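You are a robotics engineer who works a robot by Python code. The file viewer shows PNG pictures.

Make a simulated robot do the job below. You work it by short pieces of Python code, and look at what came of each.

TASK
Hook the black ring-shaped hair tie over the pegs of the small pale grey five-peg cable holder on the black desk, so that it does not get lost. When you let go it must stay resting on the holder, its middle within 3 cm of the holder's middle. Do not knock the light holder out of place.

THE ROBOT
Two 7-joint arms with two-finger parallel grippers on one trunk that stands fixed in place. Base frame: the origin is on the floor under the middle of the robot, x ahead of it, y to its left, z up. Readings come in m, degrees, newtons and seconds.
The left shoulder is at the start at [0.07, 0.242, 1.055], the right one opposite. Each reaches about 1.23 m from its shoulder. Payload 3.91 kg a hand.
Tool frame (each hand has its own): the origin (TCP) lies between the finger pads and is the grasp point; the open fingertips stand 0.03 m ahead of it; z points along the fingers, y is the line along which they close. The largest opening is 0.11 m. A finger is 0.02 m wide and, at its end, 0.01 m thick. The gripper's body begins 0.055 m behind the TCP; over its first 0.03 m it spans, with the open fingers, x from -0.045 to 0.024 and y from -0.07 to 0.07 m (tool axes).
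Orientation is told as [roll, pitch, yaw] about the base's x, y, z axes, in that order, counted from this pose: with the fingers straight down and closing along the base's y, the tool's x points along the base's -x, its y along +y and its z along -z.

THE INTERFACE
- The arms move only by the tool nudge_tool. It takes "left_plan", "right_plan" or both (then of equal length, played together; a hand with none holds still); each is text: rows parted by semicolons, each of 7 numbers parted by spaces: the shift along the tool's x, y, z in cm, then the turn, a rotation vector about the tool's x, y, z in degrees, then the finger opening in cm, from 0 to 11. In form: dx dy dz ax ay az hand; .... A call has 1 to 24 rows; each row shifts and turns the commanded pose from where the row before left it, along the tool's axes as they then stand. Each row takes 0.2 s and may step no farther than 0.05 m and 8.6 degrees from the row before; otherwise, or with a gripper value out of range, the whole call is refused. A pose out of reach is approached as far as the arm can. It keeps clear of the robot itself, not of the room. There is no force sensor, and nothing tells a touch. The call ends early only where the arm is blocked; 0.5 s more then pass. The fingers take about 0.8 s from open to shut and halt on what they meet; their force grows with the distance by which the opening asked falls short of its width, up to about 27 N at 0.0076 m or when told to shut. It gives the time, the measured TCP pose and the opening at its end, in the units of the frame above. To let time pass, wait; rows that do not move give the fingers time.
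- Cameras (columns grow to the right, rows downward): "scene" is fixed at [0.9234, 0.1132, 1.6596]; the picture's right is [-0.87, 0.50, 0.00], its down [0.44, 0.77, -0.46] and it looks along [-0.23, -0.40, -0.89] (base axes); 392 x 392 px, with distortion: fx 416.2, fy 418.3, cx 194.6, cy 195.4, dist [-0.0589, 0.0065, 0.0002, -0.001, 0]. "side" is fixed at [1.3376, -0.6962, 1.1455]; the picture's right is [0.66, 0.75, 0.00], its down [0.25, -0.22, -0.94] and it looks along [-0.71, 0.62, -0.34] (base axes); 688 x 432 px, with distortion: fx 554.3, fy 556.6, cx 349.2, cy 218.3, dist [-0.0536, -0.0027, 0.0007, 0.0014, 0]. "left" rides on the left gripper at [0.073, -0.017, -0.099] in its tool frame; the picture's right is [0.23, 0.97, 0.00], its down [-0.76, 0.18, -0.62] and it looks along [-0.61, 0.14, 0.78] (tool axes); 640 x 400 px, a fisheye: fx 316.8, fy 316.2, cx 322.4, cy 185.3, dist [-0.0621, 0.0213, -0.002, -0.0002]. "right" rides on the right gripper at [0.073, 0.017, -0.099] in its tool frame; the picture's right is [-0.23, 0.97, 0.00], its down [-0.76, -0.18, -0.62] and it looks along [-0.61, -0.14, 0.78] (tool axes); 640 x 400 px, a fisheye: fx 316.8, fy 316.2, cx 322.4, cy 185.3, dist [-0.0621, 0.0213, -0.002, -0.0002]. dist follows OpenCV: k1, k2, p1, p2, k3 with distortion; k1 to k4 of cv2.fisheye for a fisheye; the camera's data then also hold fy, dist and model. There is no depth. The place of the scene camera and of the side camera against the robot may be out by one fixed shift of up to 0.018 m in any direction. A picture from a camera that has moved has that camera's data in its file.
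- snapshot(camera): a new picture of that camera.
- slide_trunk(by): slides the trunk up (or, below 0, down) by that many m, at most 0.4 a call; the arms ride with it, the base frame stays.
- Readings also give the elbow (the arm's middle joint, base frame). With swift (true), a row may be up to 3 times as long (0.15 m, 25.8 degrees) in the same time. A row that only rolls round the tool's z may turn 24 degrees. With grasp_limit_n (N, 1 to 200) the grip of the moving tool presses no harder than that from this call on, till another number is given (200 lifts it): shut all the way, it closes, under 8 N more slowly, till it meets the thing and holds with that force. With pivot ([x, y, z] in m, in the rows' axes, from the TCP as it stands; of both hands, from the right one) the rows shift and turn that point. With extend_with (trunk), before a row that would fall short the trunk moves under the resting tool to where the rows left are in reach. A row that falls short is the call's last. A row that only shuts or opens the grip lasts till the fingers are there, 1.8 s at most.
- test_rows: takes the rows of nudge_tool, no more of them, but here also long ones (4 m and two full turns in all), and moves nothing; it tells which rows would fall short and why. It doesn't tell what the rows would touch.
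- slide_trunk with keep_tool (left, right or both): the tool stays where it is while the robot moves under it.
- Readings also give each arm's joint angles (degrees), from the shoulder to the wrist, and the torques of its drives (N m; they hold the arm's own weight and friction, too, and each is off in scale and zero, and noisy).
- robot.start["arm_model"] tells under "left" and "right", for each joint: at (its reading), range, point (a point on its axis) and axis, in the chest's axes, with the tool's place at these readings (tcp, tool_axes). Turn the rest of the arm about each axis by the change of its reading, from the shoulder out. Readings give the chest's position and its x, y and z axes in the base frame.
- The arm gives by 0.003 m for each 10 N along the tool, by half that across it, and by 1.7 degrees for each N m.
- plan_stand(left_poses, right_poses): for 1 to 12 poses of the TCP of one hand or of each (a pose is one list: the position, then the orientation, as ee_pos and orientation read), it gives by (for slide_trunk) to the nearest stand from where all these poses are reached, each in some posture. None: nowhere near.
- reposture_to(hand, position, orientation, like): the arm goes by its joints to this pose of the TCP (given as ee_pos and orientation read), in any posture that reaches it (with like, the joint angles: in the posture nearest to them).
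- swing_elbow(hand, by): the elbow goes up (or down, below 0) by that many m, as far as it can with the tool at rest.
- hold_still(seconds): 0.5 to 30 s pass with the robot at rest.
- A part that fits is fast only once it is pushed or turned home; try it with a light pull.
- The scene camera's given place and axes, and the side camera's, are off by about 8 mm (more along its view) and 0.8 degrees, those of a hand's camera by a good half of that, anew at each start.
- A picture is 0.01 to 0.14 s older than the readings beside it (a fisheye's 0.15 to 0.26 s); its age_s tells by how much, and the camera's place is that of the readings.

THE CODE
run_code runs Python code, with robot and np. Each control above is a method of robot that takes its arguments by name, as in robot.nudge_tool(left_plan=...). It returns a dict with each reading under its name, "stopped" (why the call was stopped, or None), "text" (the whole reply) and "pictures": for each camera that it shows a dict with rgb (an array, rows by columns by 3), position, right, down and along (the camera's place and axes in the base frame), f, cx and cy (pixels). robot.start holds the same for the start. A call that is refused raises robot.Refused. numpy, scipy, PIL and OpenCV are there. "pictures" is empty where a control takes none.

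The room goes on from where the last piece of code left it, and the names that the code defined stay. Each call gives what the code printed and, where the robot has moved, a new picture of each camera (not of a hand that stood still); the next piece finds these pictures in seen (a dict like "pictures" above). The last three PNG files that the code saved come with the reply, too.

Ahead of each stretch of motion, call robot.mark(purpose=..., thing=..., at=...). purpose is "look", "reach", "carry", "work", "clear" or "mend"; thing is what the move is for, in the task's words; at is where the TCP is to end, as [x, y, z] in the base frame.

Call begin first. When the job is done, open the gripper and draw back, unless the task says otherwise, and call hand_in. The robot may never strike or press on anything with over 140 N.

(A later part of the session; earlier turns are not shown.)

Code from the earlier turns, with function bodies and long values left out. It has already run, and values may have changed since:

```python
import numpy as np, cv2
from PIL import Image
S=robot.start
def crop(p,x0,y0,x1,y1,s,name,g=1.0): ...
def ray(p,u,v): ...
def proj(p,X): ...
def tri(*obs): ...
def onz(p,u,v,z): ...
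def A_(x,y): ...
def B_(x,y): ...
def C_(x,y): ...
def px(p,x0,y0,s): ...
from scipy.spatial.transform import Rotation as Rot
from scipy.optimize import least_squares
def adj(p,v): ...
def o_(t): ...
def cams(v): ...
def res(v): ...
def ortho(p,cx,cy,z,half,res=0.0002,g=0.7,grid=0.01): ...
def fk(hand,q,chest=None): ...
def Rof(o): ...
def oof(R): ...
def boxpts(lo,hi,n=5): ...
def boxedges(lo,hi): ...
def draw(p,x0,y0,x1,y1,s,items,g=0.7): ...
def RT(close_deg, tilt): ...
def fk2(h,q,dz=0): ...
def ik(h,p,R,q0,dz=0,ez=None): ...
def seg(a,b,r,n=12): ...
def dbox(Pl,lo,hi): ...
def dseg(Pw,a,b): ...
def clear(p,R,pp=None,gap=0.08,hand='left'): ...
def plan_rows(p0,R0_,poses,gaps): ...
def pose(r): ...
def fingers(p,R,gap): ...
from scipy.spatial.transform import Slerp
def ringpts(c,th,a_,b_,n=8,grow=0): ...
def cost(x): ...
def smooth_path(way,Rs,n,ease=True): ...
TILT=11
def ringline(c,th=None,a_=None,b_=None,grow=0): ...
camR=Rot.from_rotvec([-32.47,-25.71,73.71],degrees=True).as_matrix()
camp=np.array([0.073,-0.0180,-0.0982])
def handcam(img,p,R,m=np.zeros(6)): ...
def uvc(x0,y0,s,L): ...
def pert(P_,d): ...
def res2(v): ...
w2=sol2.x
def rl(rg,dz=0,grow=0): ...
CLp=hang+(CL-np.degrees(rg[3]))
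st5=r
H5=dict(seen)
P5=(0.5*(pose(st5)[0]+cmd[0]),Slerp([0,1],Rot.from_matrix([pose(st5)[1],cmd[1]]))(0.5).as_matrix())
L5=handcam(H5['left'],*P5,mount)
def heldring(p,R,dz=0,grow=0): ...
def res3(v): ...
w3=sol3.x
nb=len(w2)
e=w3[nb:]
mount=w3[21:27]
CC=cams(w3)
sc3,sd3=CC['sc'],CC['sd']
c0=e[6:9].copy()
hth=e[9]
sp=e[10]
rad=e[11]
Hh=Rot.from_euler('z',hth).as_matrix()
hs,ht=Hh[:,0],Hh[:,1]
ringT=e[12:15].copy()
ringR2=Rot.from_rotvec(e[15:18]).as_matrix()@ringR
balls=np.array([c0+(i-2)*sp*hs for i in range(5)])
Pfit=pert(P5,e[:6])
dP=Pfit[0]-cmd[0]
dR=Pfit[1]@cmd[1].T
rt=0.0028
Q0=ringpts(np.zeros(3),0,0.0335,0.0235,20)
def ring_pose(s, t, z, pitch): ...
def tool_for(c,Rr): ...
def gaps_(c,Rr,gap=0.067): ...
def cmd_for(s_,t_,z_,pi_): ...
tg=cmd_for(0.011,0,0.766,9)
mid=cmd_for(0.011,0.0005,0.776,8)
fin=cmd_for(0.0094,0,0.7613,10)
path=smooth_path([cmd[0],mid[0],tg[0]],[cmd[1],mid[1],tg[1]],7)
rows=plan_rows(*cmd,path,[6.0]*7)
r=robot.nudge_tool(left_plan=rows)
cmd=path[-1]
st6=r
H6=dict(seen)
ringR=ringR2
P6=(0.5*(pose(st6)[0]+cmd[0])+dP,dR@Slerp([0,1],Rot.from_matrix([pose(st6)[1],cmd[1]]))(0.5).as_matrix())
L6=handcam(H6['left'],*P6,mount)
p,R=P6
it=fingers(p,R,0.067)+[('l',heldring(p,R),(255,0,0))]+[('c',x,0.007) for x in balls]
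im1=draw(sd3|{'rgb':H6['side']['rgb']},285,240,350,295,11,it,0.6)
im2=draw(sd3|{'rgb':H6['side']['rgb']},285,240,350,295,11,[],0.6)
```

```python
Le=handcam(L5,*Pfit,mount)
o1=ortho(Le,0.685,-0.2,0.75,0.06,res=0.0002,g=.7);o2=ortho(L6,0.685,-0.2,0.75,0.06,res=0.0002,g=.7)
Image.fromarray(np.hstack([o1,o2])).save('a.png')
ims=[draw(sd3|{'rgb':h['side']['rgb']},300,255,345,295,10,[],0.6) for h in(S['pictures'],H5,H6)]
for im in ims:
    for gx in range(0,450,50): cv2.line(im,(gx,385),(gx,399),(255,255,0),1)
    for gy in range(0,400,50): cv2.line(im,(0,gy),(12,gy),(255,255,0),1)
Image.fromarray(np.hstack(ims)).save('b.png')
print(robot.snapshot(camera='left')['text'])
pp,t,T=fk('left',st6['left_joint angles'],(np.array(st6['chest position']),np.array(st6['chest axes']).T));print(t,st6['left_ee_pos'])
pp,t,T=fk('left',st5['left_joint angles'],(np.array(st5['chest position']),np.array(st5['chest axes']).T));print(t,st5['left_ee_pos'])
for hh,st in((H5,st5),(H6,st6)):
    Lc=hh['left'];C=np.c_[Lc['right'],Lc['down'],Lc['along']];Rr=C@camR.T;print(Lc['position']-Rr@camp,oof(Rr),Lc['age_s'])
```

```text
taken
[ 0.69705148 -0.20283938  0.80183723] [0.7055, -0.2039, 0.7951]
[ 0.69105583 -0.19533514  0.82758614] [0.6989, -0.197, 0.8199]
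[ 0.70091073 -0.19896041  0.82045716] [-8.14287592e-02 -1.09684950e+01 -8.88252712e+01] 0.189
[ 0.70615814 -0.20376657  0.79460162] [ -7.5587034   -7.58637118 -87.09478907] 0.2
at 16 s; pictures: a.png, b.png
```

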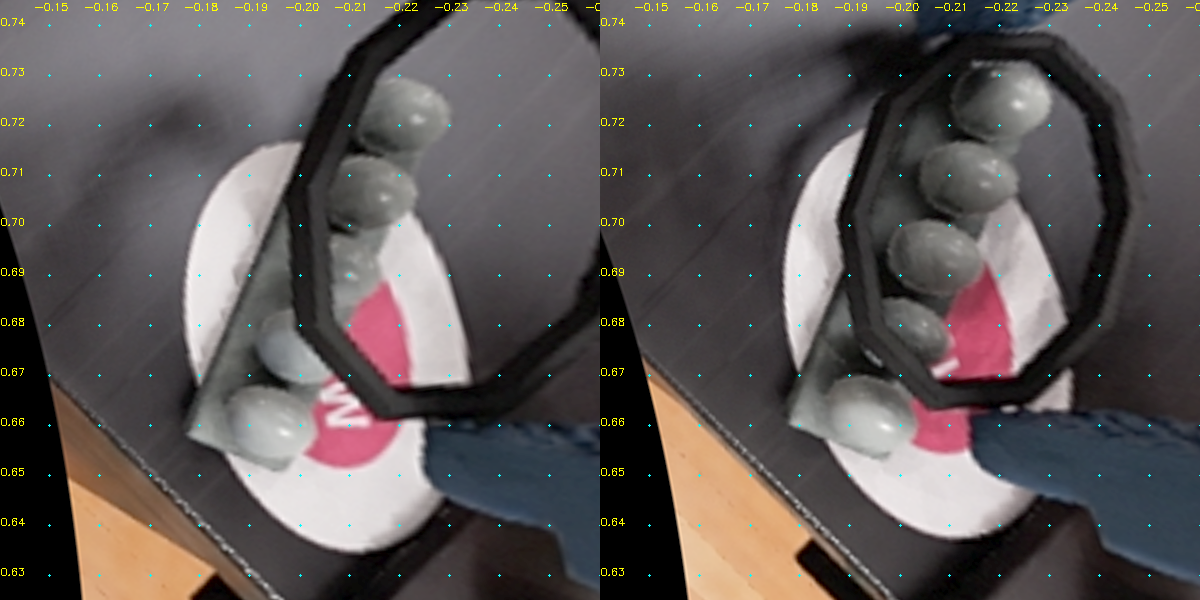

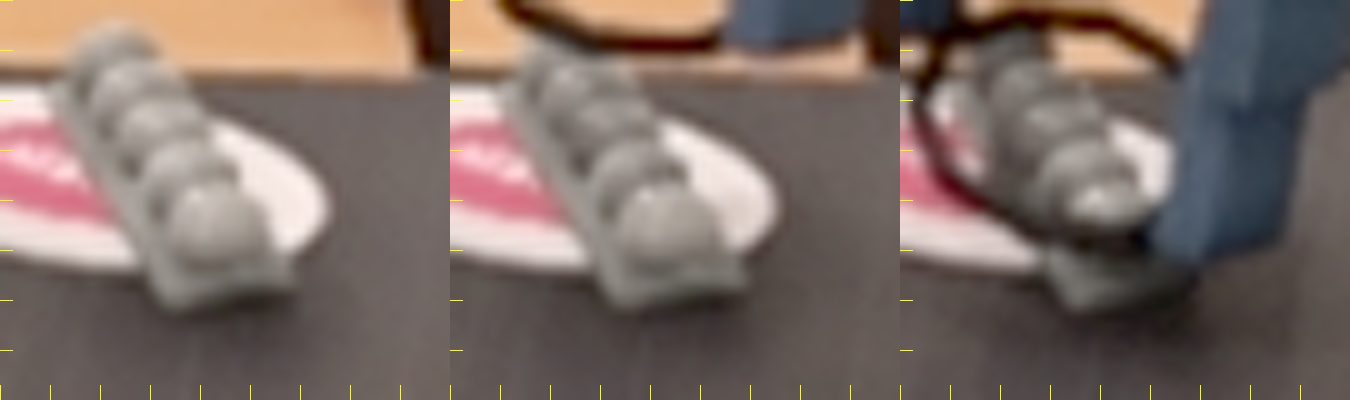

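```python
l6=px(L6,235,35,7)
def ballfit(Lc,u0,r0,skip=None):
    # refine a ball's outline by radial edge search
    g=Lc['rgb'].astype(float).mean(2);return g
obs6=np.array([l6(*x)[1:] for x in[(198,313),(390,448),(573,580),(754,711),(918,838)]]);rad6=np.array([105,105,104,102,99])/7
vH6=uvc(235,35,7,[(1012,963),(1082,815),(1000,610),(752,443),(430,393),(218,480),(200,665),(345,853),(572,983),(818,1017)])
def fit6(d):
    Pe=pert(P6,d);Lx=handcam(L6,*Pe,mount)
    r=list(((proj(Lx,balls)-obs6)/0.4).ravel())+list((rad*316.5/np.linalg.norm(balls-Lx['position'],axis=1)-rad6)/0.4)
    r+=list(d[:3]/[0.003,0.0015,0.0015])+list(d[3:]/0.004);return np.array(r)
s6=least_squares(fit6,np.zeros(6),x_scale=0.003);print(s6.x.round(4),fit6(s6.x).round(1))
Pe=pert(P6,s6.x);c=Pe[0]+Pe[1]@ringT;Rr=Pe[1]@ringR
print('ring s,t,z',((c-c0*[1,1,0])@Hh).round(4),Rot.from_matrix(Hh.T@Rr).as_euler('xyz',degrees=True).round(1),gaps_(c,Rr))
Lx=handcam(L6,*Pe,mount)
it=[('l',heldring(*Pe,dz=0.002),(255,0,0))]+[('c',x,0.007) for x in balls]
Image.fromarray(draw(Lx,235,35,410,195,7,it,0.5)).save('b.png')
crop(Lx,335,120,405,190,14,'a.png',0.45)
print(cmd[0],P6[0],Pe[0])
```

```text
[-0.0033 -0.0005 -0.0004 -0.001  -0.0019 -0.0042] [ 0.6 -0.3 -0.2 -0.7  0.7  0.2 -0.8  0.6 -0.4  0.3  0.4  0.2 -0.  -0.3
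 -0.4 -1.1 -0.3 -0.3 -0.3 -0.5 -1. ]
ring s,t,z [ 0.0089 -0.0012  0.7662] [ 0.   8.7 -0.2] ([3.6, 3.5, 11.6, 10.8, -0.5], np.float64(5.9), 'fing', [7.6, 5.3], [0.7685, 0.7584])
[ 0.70410565 -0.20431934  0.79385381] [ 0.70514791 -0.20400012  0.7955934 ] [ 0.701864   -0.20448881  0.79518608]
at 16 s; pictures: b.png, a.png
```

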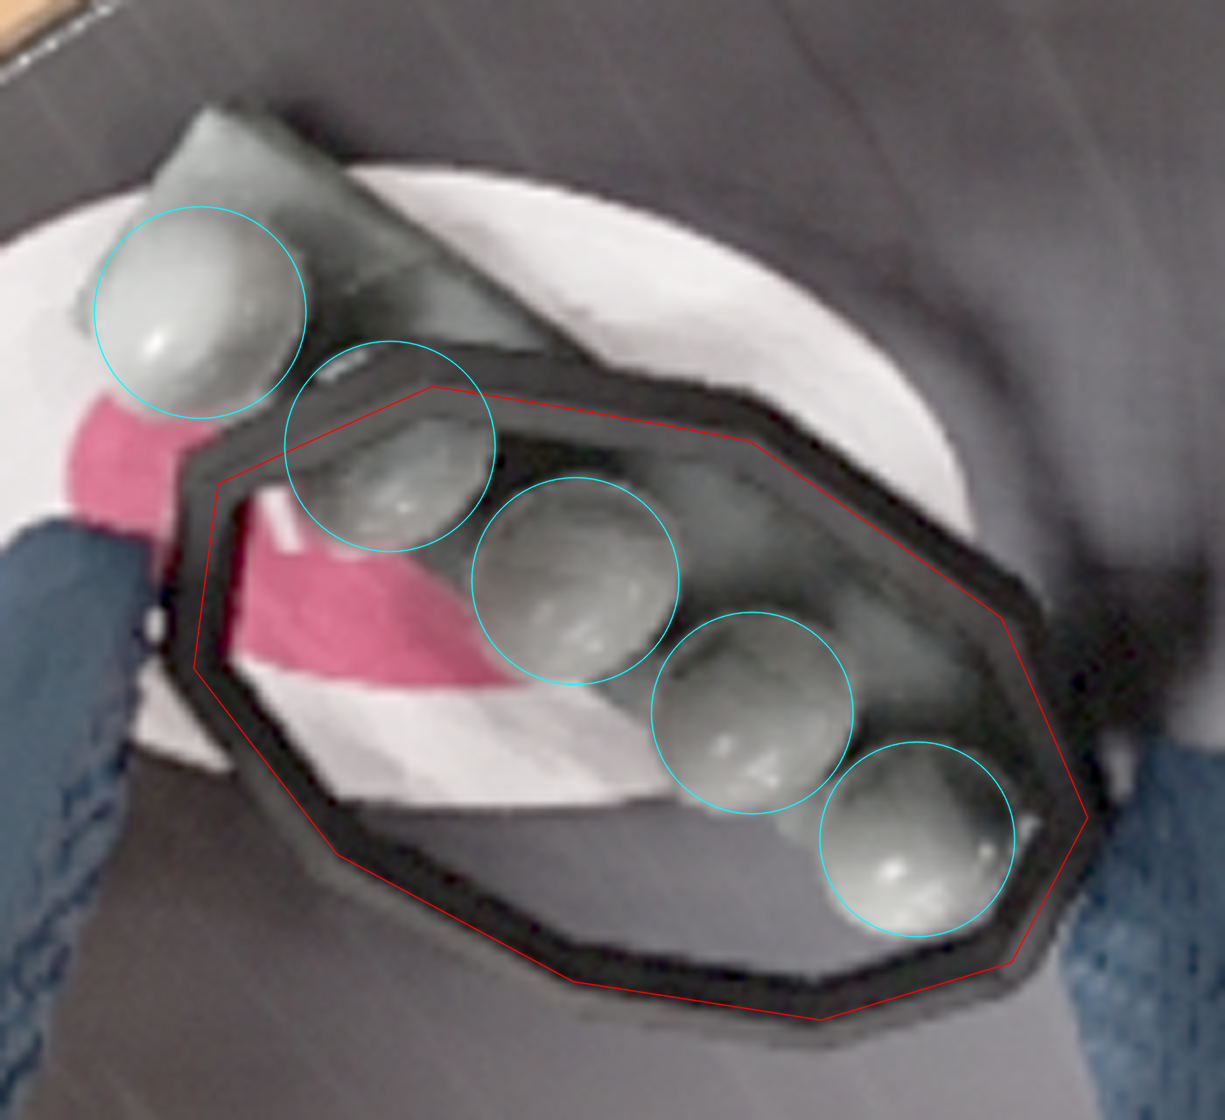

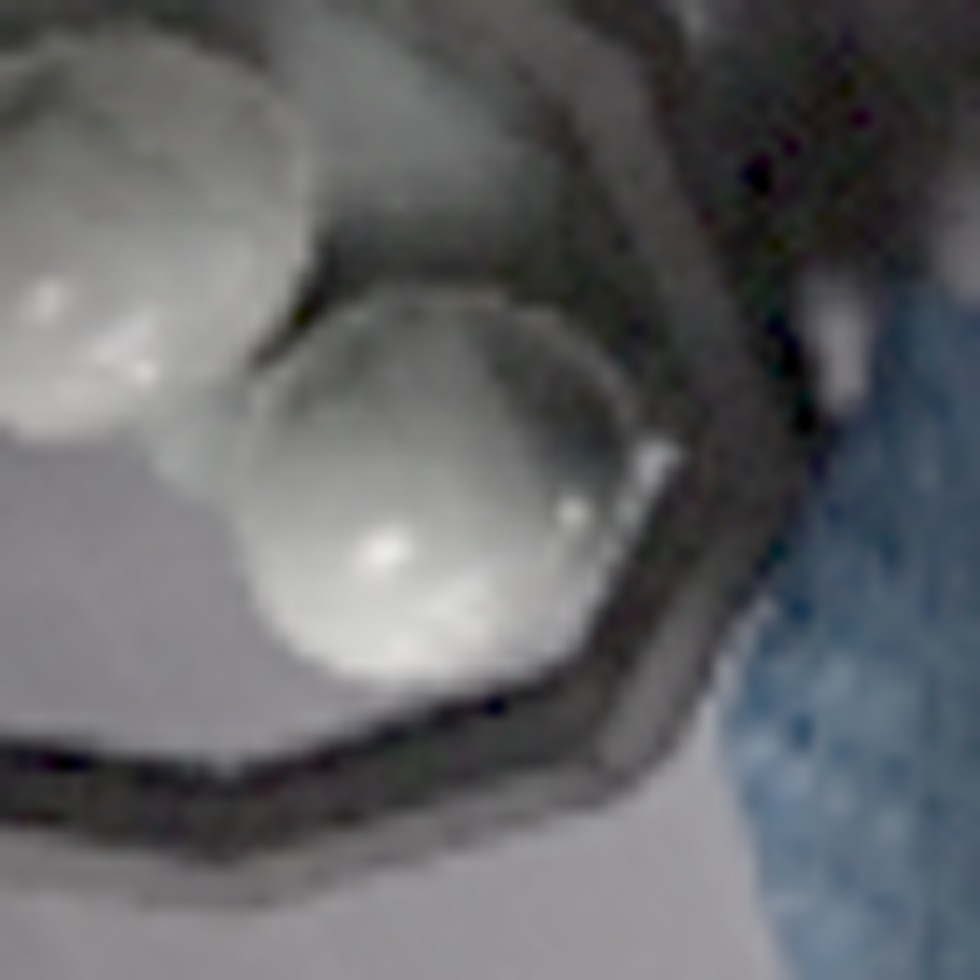

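```python
dP=Pe[0]-cmd[0];dR=Pe[1]@cmd[1].T
m1=cmd_for(0.0100,-0.0002,0.7648,9.2);m2=cmd_for(0.0100,0,0.763,9.6);fin=cmd_for(0.0098,0,0.7619,9.8)
path=[m1,m2,fin]
for p,R in path:
    p2,R2=p+dP,dR@R;print(gaps_(p2+R2@ringT,R2@ringR),(p-cmd[0]).round(4))
rows=plan_rows(*cmd,path,[6.0]*3)
robot.mark(purpose='carry',thing='black hair tie',at=[float(x) for x in fin[0].round(3)])
r=robot.nudge_tool(left_plan=rows);cmd=path[-1];print(r['text']);print(cmd[0],oof(cmd[1]))
st7=r;H7={k:robot.snapshot(camera=k)['pictures'][k] for k in('left','side')}
P7=(cmd[0]+dP,dR@cmd[1]);L7=handcam(H7['left'],*P7,mount)
it=[('l',heldring(*P7,dz=0.002),(255,0,0))]+[('c',x,0.007) for x in balls]
Image.fromarray(draw(L7,235,35,410,195,7,it,0.5)).save('b.png')
ims=[draw(sd3|{'rgb':h['side']['rgb']},290,245,345,295,11,[],0.6) for h in(H6,H7)]
Image.fromarray(np.hstack(ims)).save('c.png')
```

```text
([3.3, 2.2, 11.5, 12.1, 0.8], np.float64(4.4), 'fing', [6.7, 6.6], [0.7674, 0.7567]) [ 0.0017  0.0004 -0.0014]
([2.1, 1.0, 11.1, 12.1, 1.1], np.float64(2.4), 'fing', [5.8, 6.8], [0.7658, 0.7546]) [ 0.0019  0.0006 -0.0033]
([1.3, 0.3, 10.9, 12.0, 1.2], np.float64(1.2), 'fing', [5.3, 6.8], [0.7648, 0.7534]) [ 0.0019  0.0006 -0.0044]
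time_s: 17.5
left_ee_pos: [0.7071, -0.2043, 0.7903]
left_orientation: [-8.6, -7.0, -86.4]
left_finger_gap: 0.067
left_joint angles: [92.8, 10.3, -100.6, 91.5, 101.5, -73.7, -8.4]
left_joint torques: [52.2, 2.15, 20.3, -2.9, 0.15, -0.21, -0.11]
left_elbow: [0.6075, 0.3066, 1.0725]
right_ee_pos: [0.6061, -0.4356, 0.9545]
right_orientation: [0.1, 0.0, 0.0]
right_finger_gap: 0.1102
right_joint angles: [60.0, 71.9, -43.1, 122.4, -88.3, 109.9, -133.0]
right_joint torques: [35.74, 13.07, 16.88, 1.77, -0.59, -0.12, -0.22]
right_elbow: [0.2497, -0.7505, 0.981]
left joints allow a turn about the tool's z of: [160.0, -210.0]
trunk travel left (down, up): [-0.5, 0.44]
chest position: [0.0093, -0.0047, 1.0504]
chest axes: [[1.0, 0.0001, -0.009], [0.0, 1.0, 0.0043], [0.009, -0.0043, 1.0]]
[ 0.70596071 -0.20372729  0.78949018] [ -8.78736032  -7.07880548 -86.60280804]
at 17 s; pictures: scene, left, side, b.png, c.png
```

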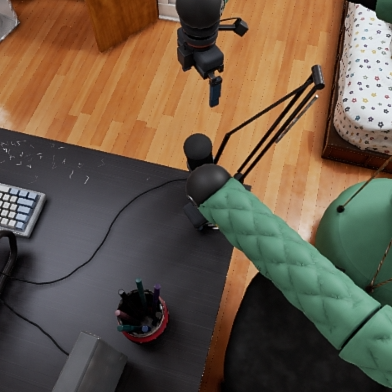

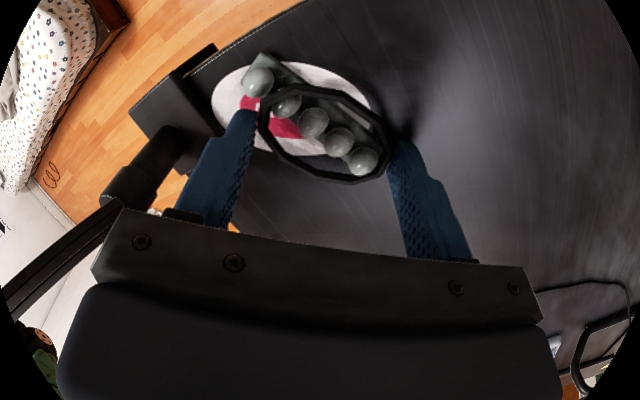

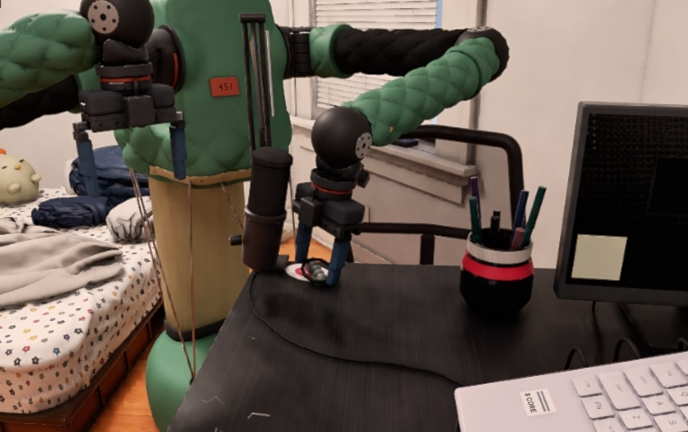

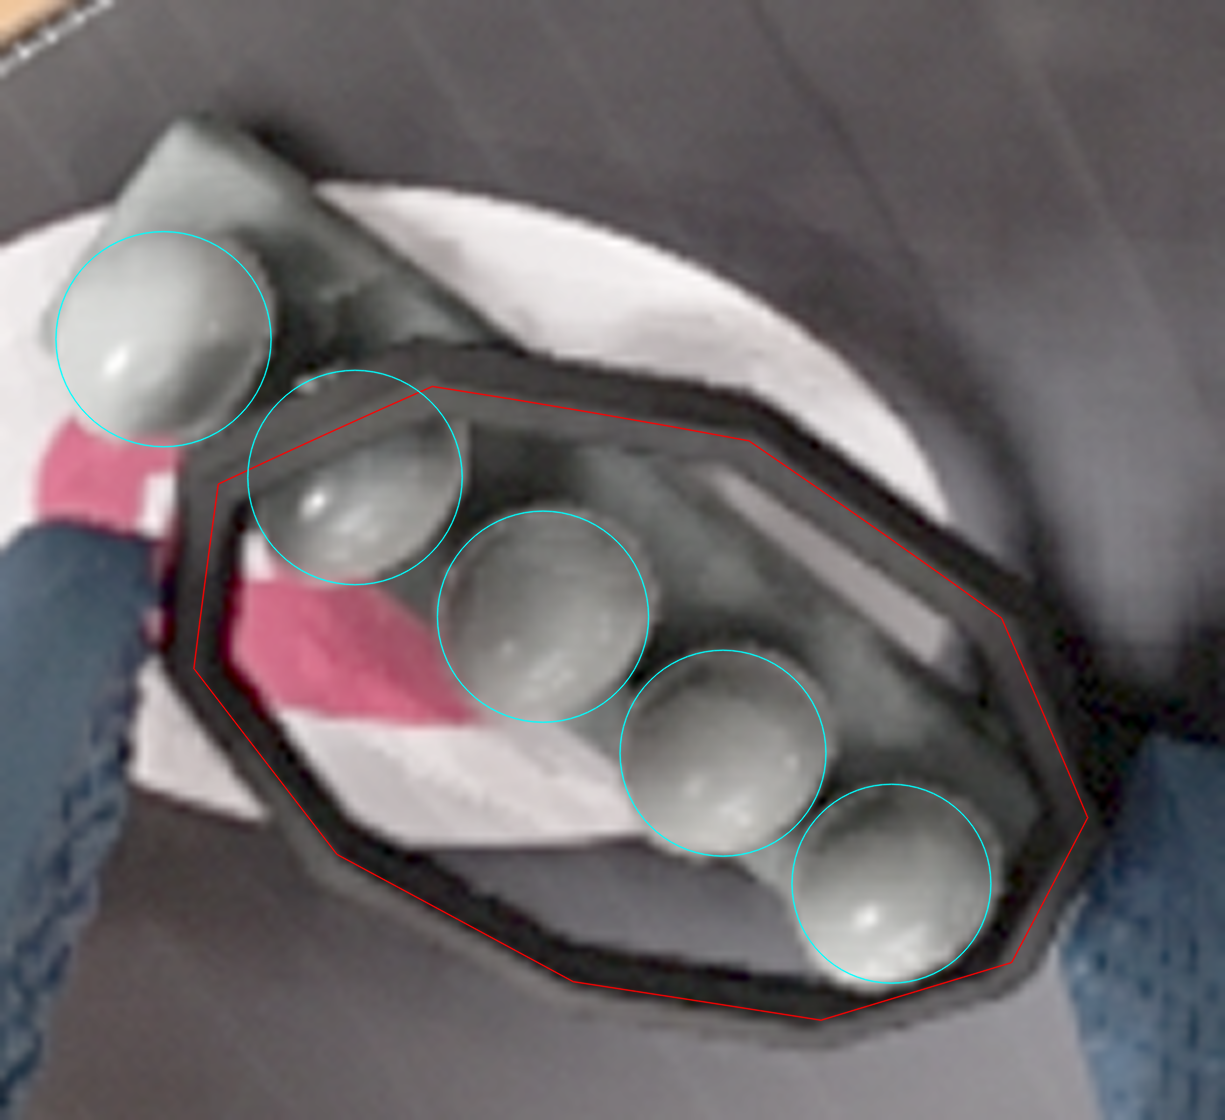

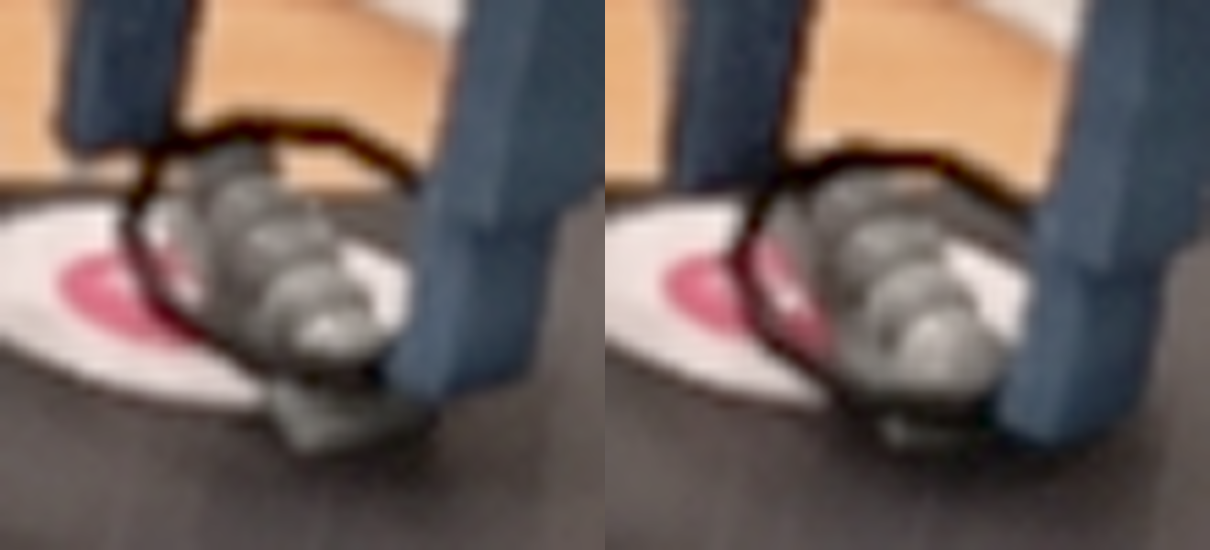

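```python
print(gaps_(P7[0]+P7[1]@ringT,P7[1]@ringR,0.08),clear(*P7,None,0.08))
away=cmd[0]+[0.035,0.10,0.15]
robot.mark(purpose='clear',thing='black hair tie',at=[float(x) for x in away.round(3)])
r=robot.nudge_tool(left_plan='0 0 0 0 0 0 7.2; 0 0 0 0 0 0 8.0');print(r['text'])
H8={k:robot.snapshot(camera=k)['pictures'][k] for k in('left','side')}
L8=handcam(H8['left'],*P7,mount)
Image.fromarray(draw(L8,225,35,420,200,6,it,0.5)).save('b.png')
ims=[draw(sd3|{'rgb':h['side']['rgb']},290,245,345,295,11,[],0.6) for h in(H7,H8)]
Image.fromarray(np.hstack(ims)).save('c.png')
```

```text
([1.3, 0.3, 10.9, 12.0, 1.2], np.float64(1.2), 'fing', [5.9, 13.3], [0.7658, 0.7525]) {'pens': ('ball', 0.141), 'cup': ('body', 0.147), 'mic': ('body', 0.019), 'boom': ('fing', 0.028), 'monitor': ('ball', 0.256)}
time_s: 18.4
left_ee_pos: [0.7073, -0.2042, 0.79]
left_orientation: [-8.6, -6.8, -86.4]
left_finger_gap: 0.0803
left_joint angles: [92.7, 10.3, -100.5, 91.4, 101.6, -73.8, -8.5]
left_joint torques: [52.18, 0.74, 20.11, -3.66, 0.18, -0.36, -0.23]
left_elbow: [0.6075, 0.3066, 1.0725]
right_ee_pos: [0.6061, -0.4357, 0.9544]
right_orientation: [0.1, 0.0, 0.0]
right_finger_gap: 0.1102
right_joint angles: [60.0, 71.9, -43.1, 122.4, -88.3, 109.9, -133.0]
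right_joint torques: [37.21, 12.06, 17.43, 1.8, -0.49, 0.0, -0.14]
right_elbow: [0.2497, -0.7505, 0.981]
left joints allow a turn about the tool's z of: [160.0, -210.0]
trunk travel left (down, up): [-0.5, 0.44]
chest position: [0.0093, -0.0048, 1.0503]
chest axes: [[1.0, 0.0001, -0.0091], [0.0, 1.0, 0.0044], [0.0091, -0.0044, 0.9999]]
at 18 s; pictures: scene, left, side, b.png, c.png
```

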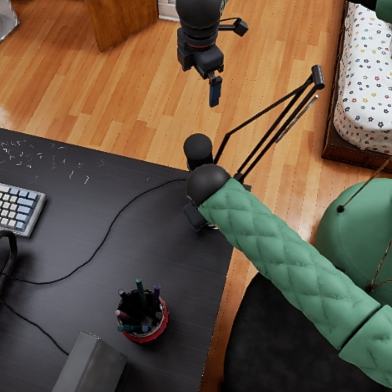

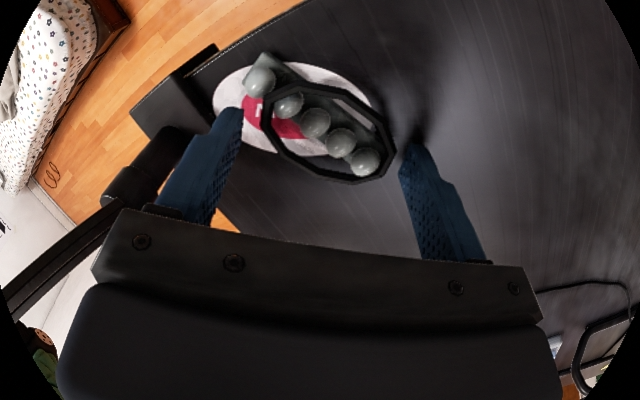

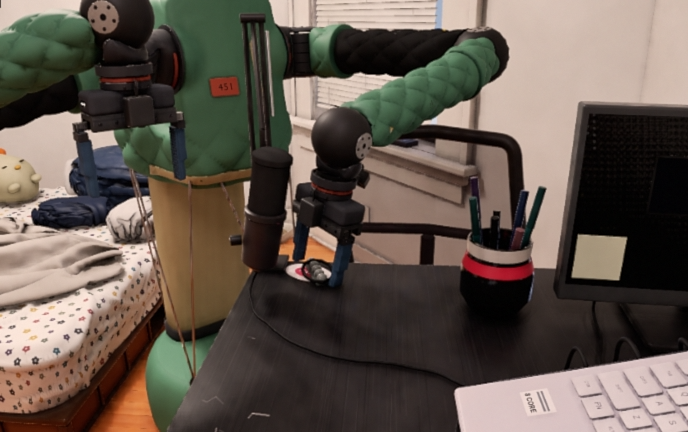

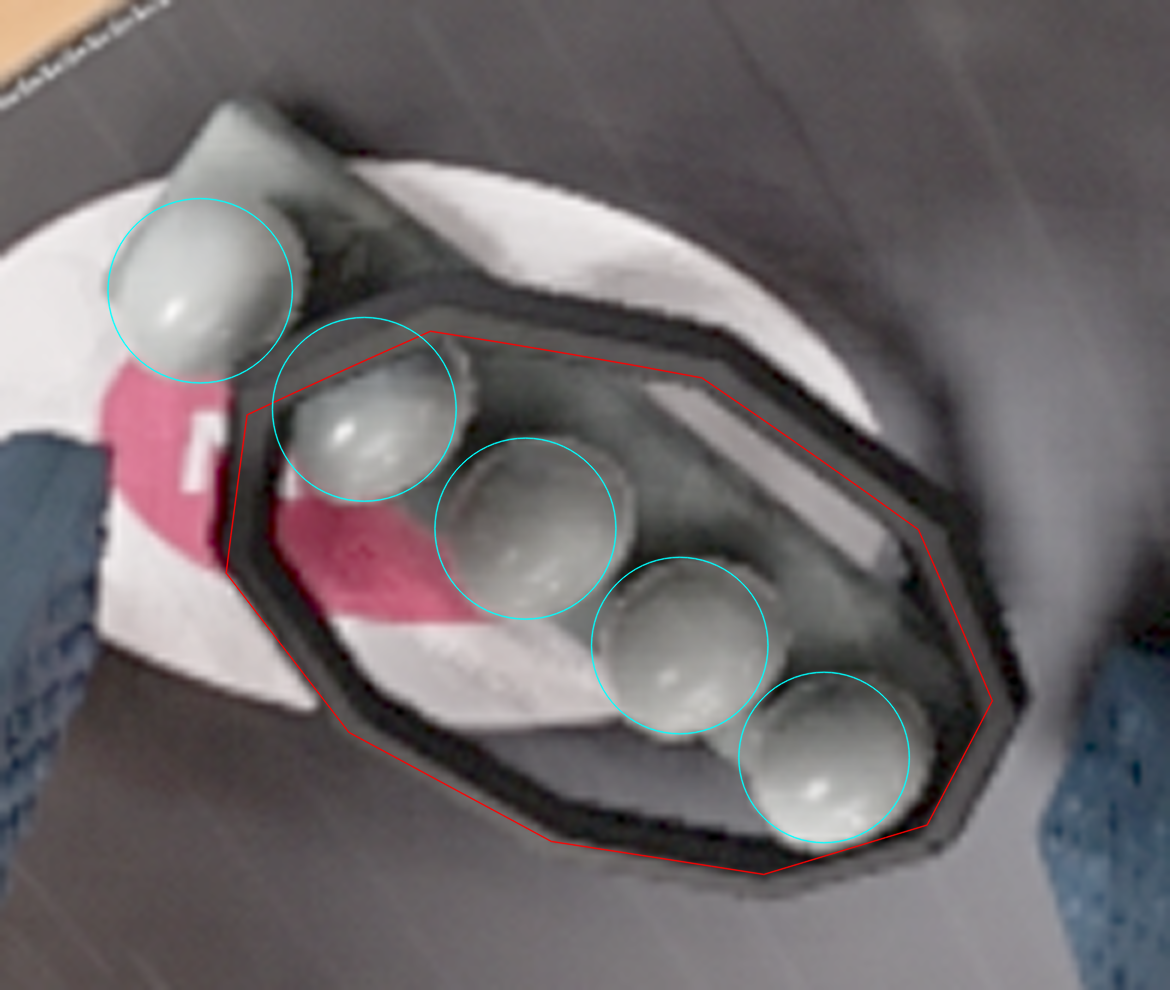

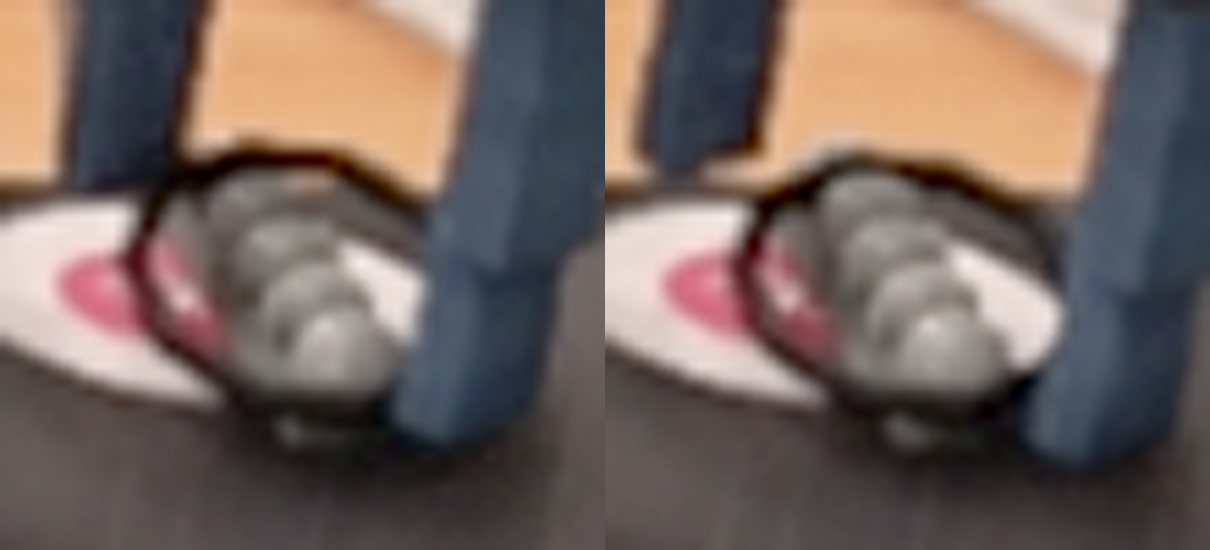

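```python
Rc=cmd[1];away=np.array([0.735,-0.09,0.94])
way=[cmd[0],cmd[0]-0.03*Rc[:,2]+[0,0.001,0],cmd[0]+[0.016,0.03,0.08],away]
path=smooth_path(way,[Rc,Rc,Rc,RT(CLp+2,TILT)],10)
Qw=Q0@(P7[1]@ringR).T+P7[0]+P7[1]@ringT;q=np.array(r['left_joint angles']);ok=True
for p,R in path:
    p2,R2=p+dP,dR@R;w=p2-0.19*R2[:,2];q,_=ik('left',p2,R2,q,0,(w[2]+1.055)/2+0.05)
    cc=clear(p2,R2,fk2('left',q)[0],0.08);k=min(cc,key=lambda k:cc[k][1])
    fr_=min(dbox((Qw-p2)@R2,[-0.01,min(sg*.04,sg*.052),-0.05],[0.01,max(sg*.04,sg*.052),0.0303]).min() for sg in(-1,1))-rt
    print(p.round(3),k,cc[k],round(fr_,4));ok&=cc[k][1]>0.015 and fr_>0.004
if ok:
    robot.mark(purpose='clear',thing='black hair tie',at=[float(x) for x in away])
    r=robot.nudge_tool(left_plan=plan_rows(*cmd,path,[8.0]*10));cmd=path[-1];print(r['text'])
```

```text
[ 0.707 -0.202  0.799] mic ('body', 0.019) 0.0094
[ 0.71  -0.2    0.815] mic ('body', 0.02) 0.022
[ 0.714 -0.194  0.835] mic ('body', 0.024) 0.041
[ 0.719 -0.182  0.857] mic ('body', 0.033) 0.0638
[ 0.724 -0.167  0.878] mic ('body', 0.047) 0.086
[ 0.728 -0.148  0.897] mic ('body', 0.066) 0.1056
[ 0.731 -0.129  0.912] mic ('body', 0.088) 0.1239
[ 0.733 -0.112  0.925] pens ('fing', 0.108) 0.1402
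[ 0.734 -0.098  0.934] pens ('fing', 0.105) 0.1528
[ 0.735 -0.09   0.94 ] pens ('fing', 0.104) 0.161
time_s: 20.9
left_ee_pos: [0.7349, -0.0891, 0.9407]
left_orientation: [-0.1, -11.0, -86.9]
left_finger_gap: 0.0803
left_joint angles: [101.4, 23.8, -95.7, 101.0, 101.7, -76.0, -10.7]
left_joint torques: [48.96, -1.96, 19.47, -4.79, -0.13, -0.12, -0.13]
left_elbow: [0.57, 0.4243, 1.153]
right_ee_pos: [0.6063, -0.4354, 0.9544]
right_orientation: [0.1, 0.1, 0.0]
right_finger_gap: 0.1102
right_joint angles: [58.7, 71.9, -42.1, 122.4, -88.8, 109.8, -133.2]
right_joint torques: [35.79, 13.61, 16.4, 2.27, -0.57, 0.06, -0.27]
right_elbow: [0.247, -0.752, 0.9781]
left joints allow a turn about the tool's z of: [160.0, -220.0]
trunk travel left (down, up): [-0.5, 0.44]
chest position: [0.0096, -0.0024, 1.0558]
chest axes: [[1.0, -0.0001, -0.009], [0.0001, 1.0, 0.003], [0.009, -0.003, 1.0]]
at 21 s; pictures: scene, left, side
```

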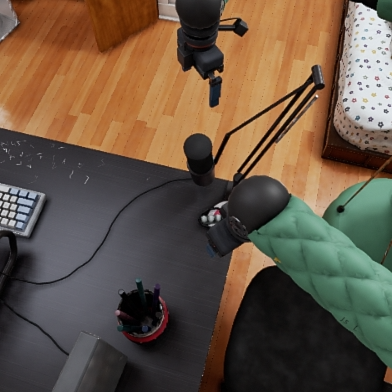

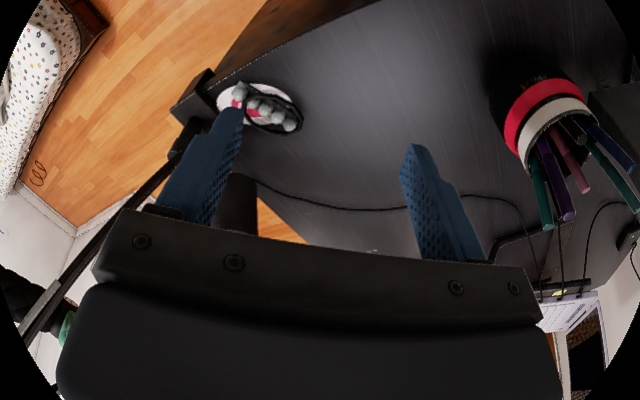

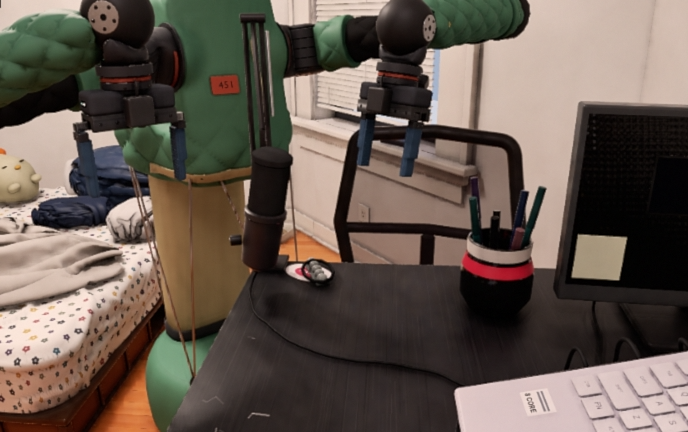

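```python
H9={k:robot.snapshot(camera=k)['pictures'][k] for k in('left','side','scene','right')}
L9=handcam(H9['left'],*pose(r),mount)
Image.fromarray(np.hstack([ortho(L9,0.695,-0.2,0.76,0.06,res=0.0002,g=.55),ortho(CC['rc']|{'rgb':H9['right']['rgb']},0.695,-0.2,0.76,0.06,res=0.0002,g=.55)])).save('a.png')
ims=[draw(sd3|{'rgb':h['side']['rgb']},280,245,345,295,10,[],0.55) for h in(S['pictures'],H9)]
Image.fromarray(np.hstack(ims)).save('b.png')
ims=[draw(sc3|{'rgb':h['scene']['rgb']},100,120,260,350,4,[],0.6) for h in(S['pictures'],H9)]
Image.fromarray(np.hstack(ims)).save('c.png')
```

```text
at 21 s; pictures: a.png, b.png, c.png
```

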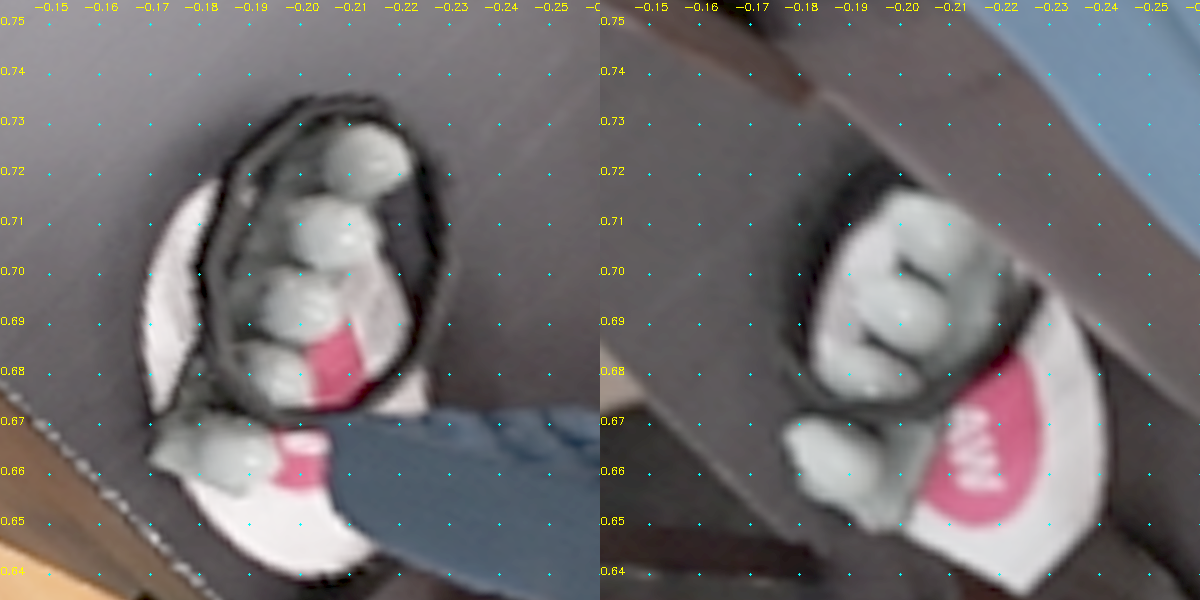

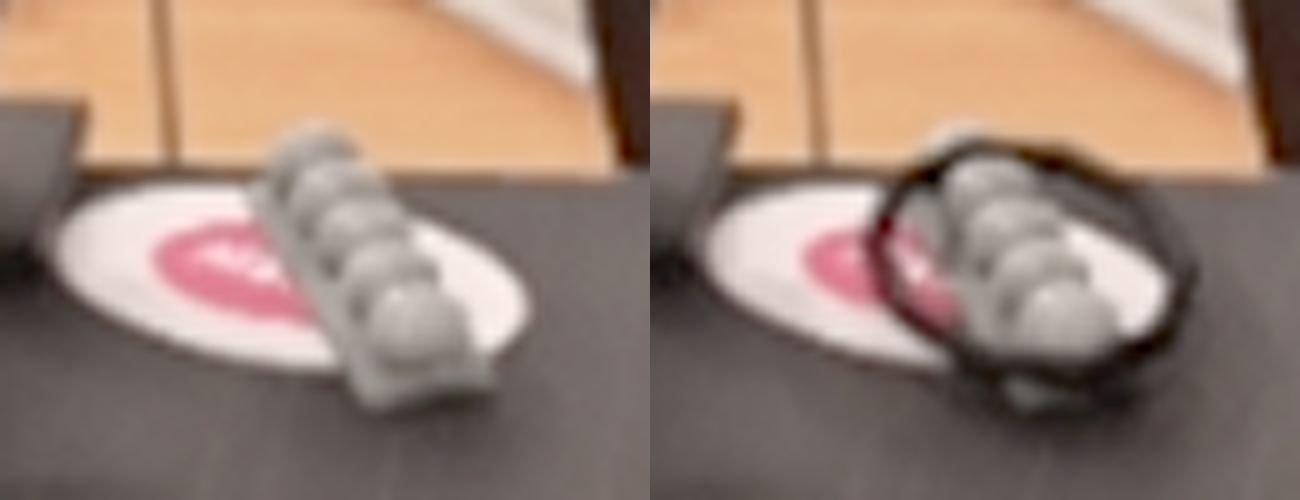

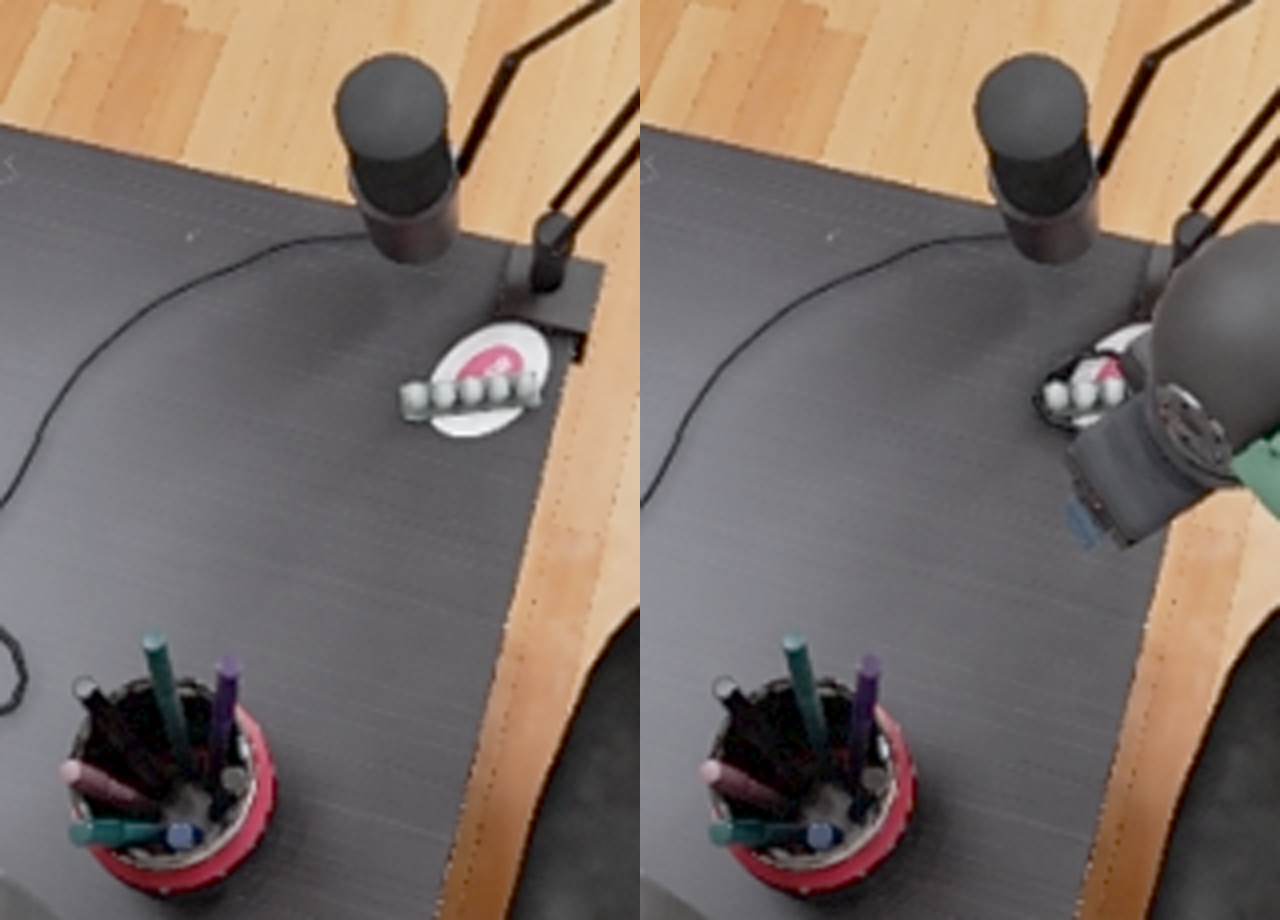

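Request:
hand_in()

```text
Handed in.
```

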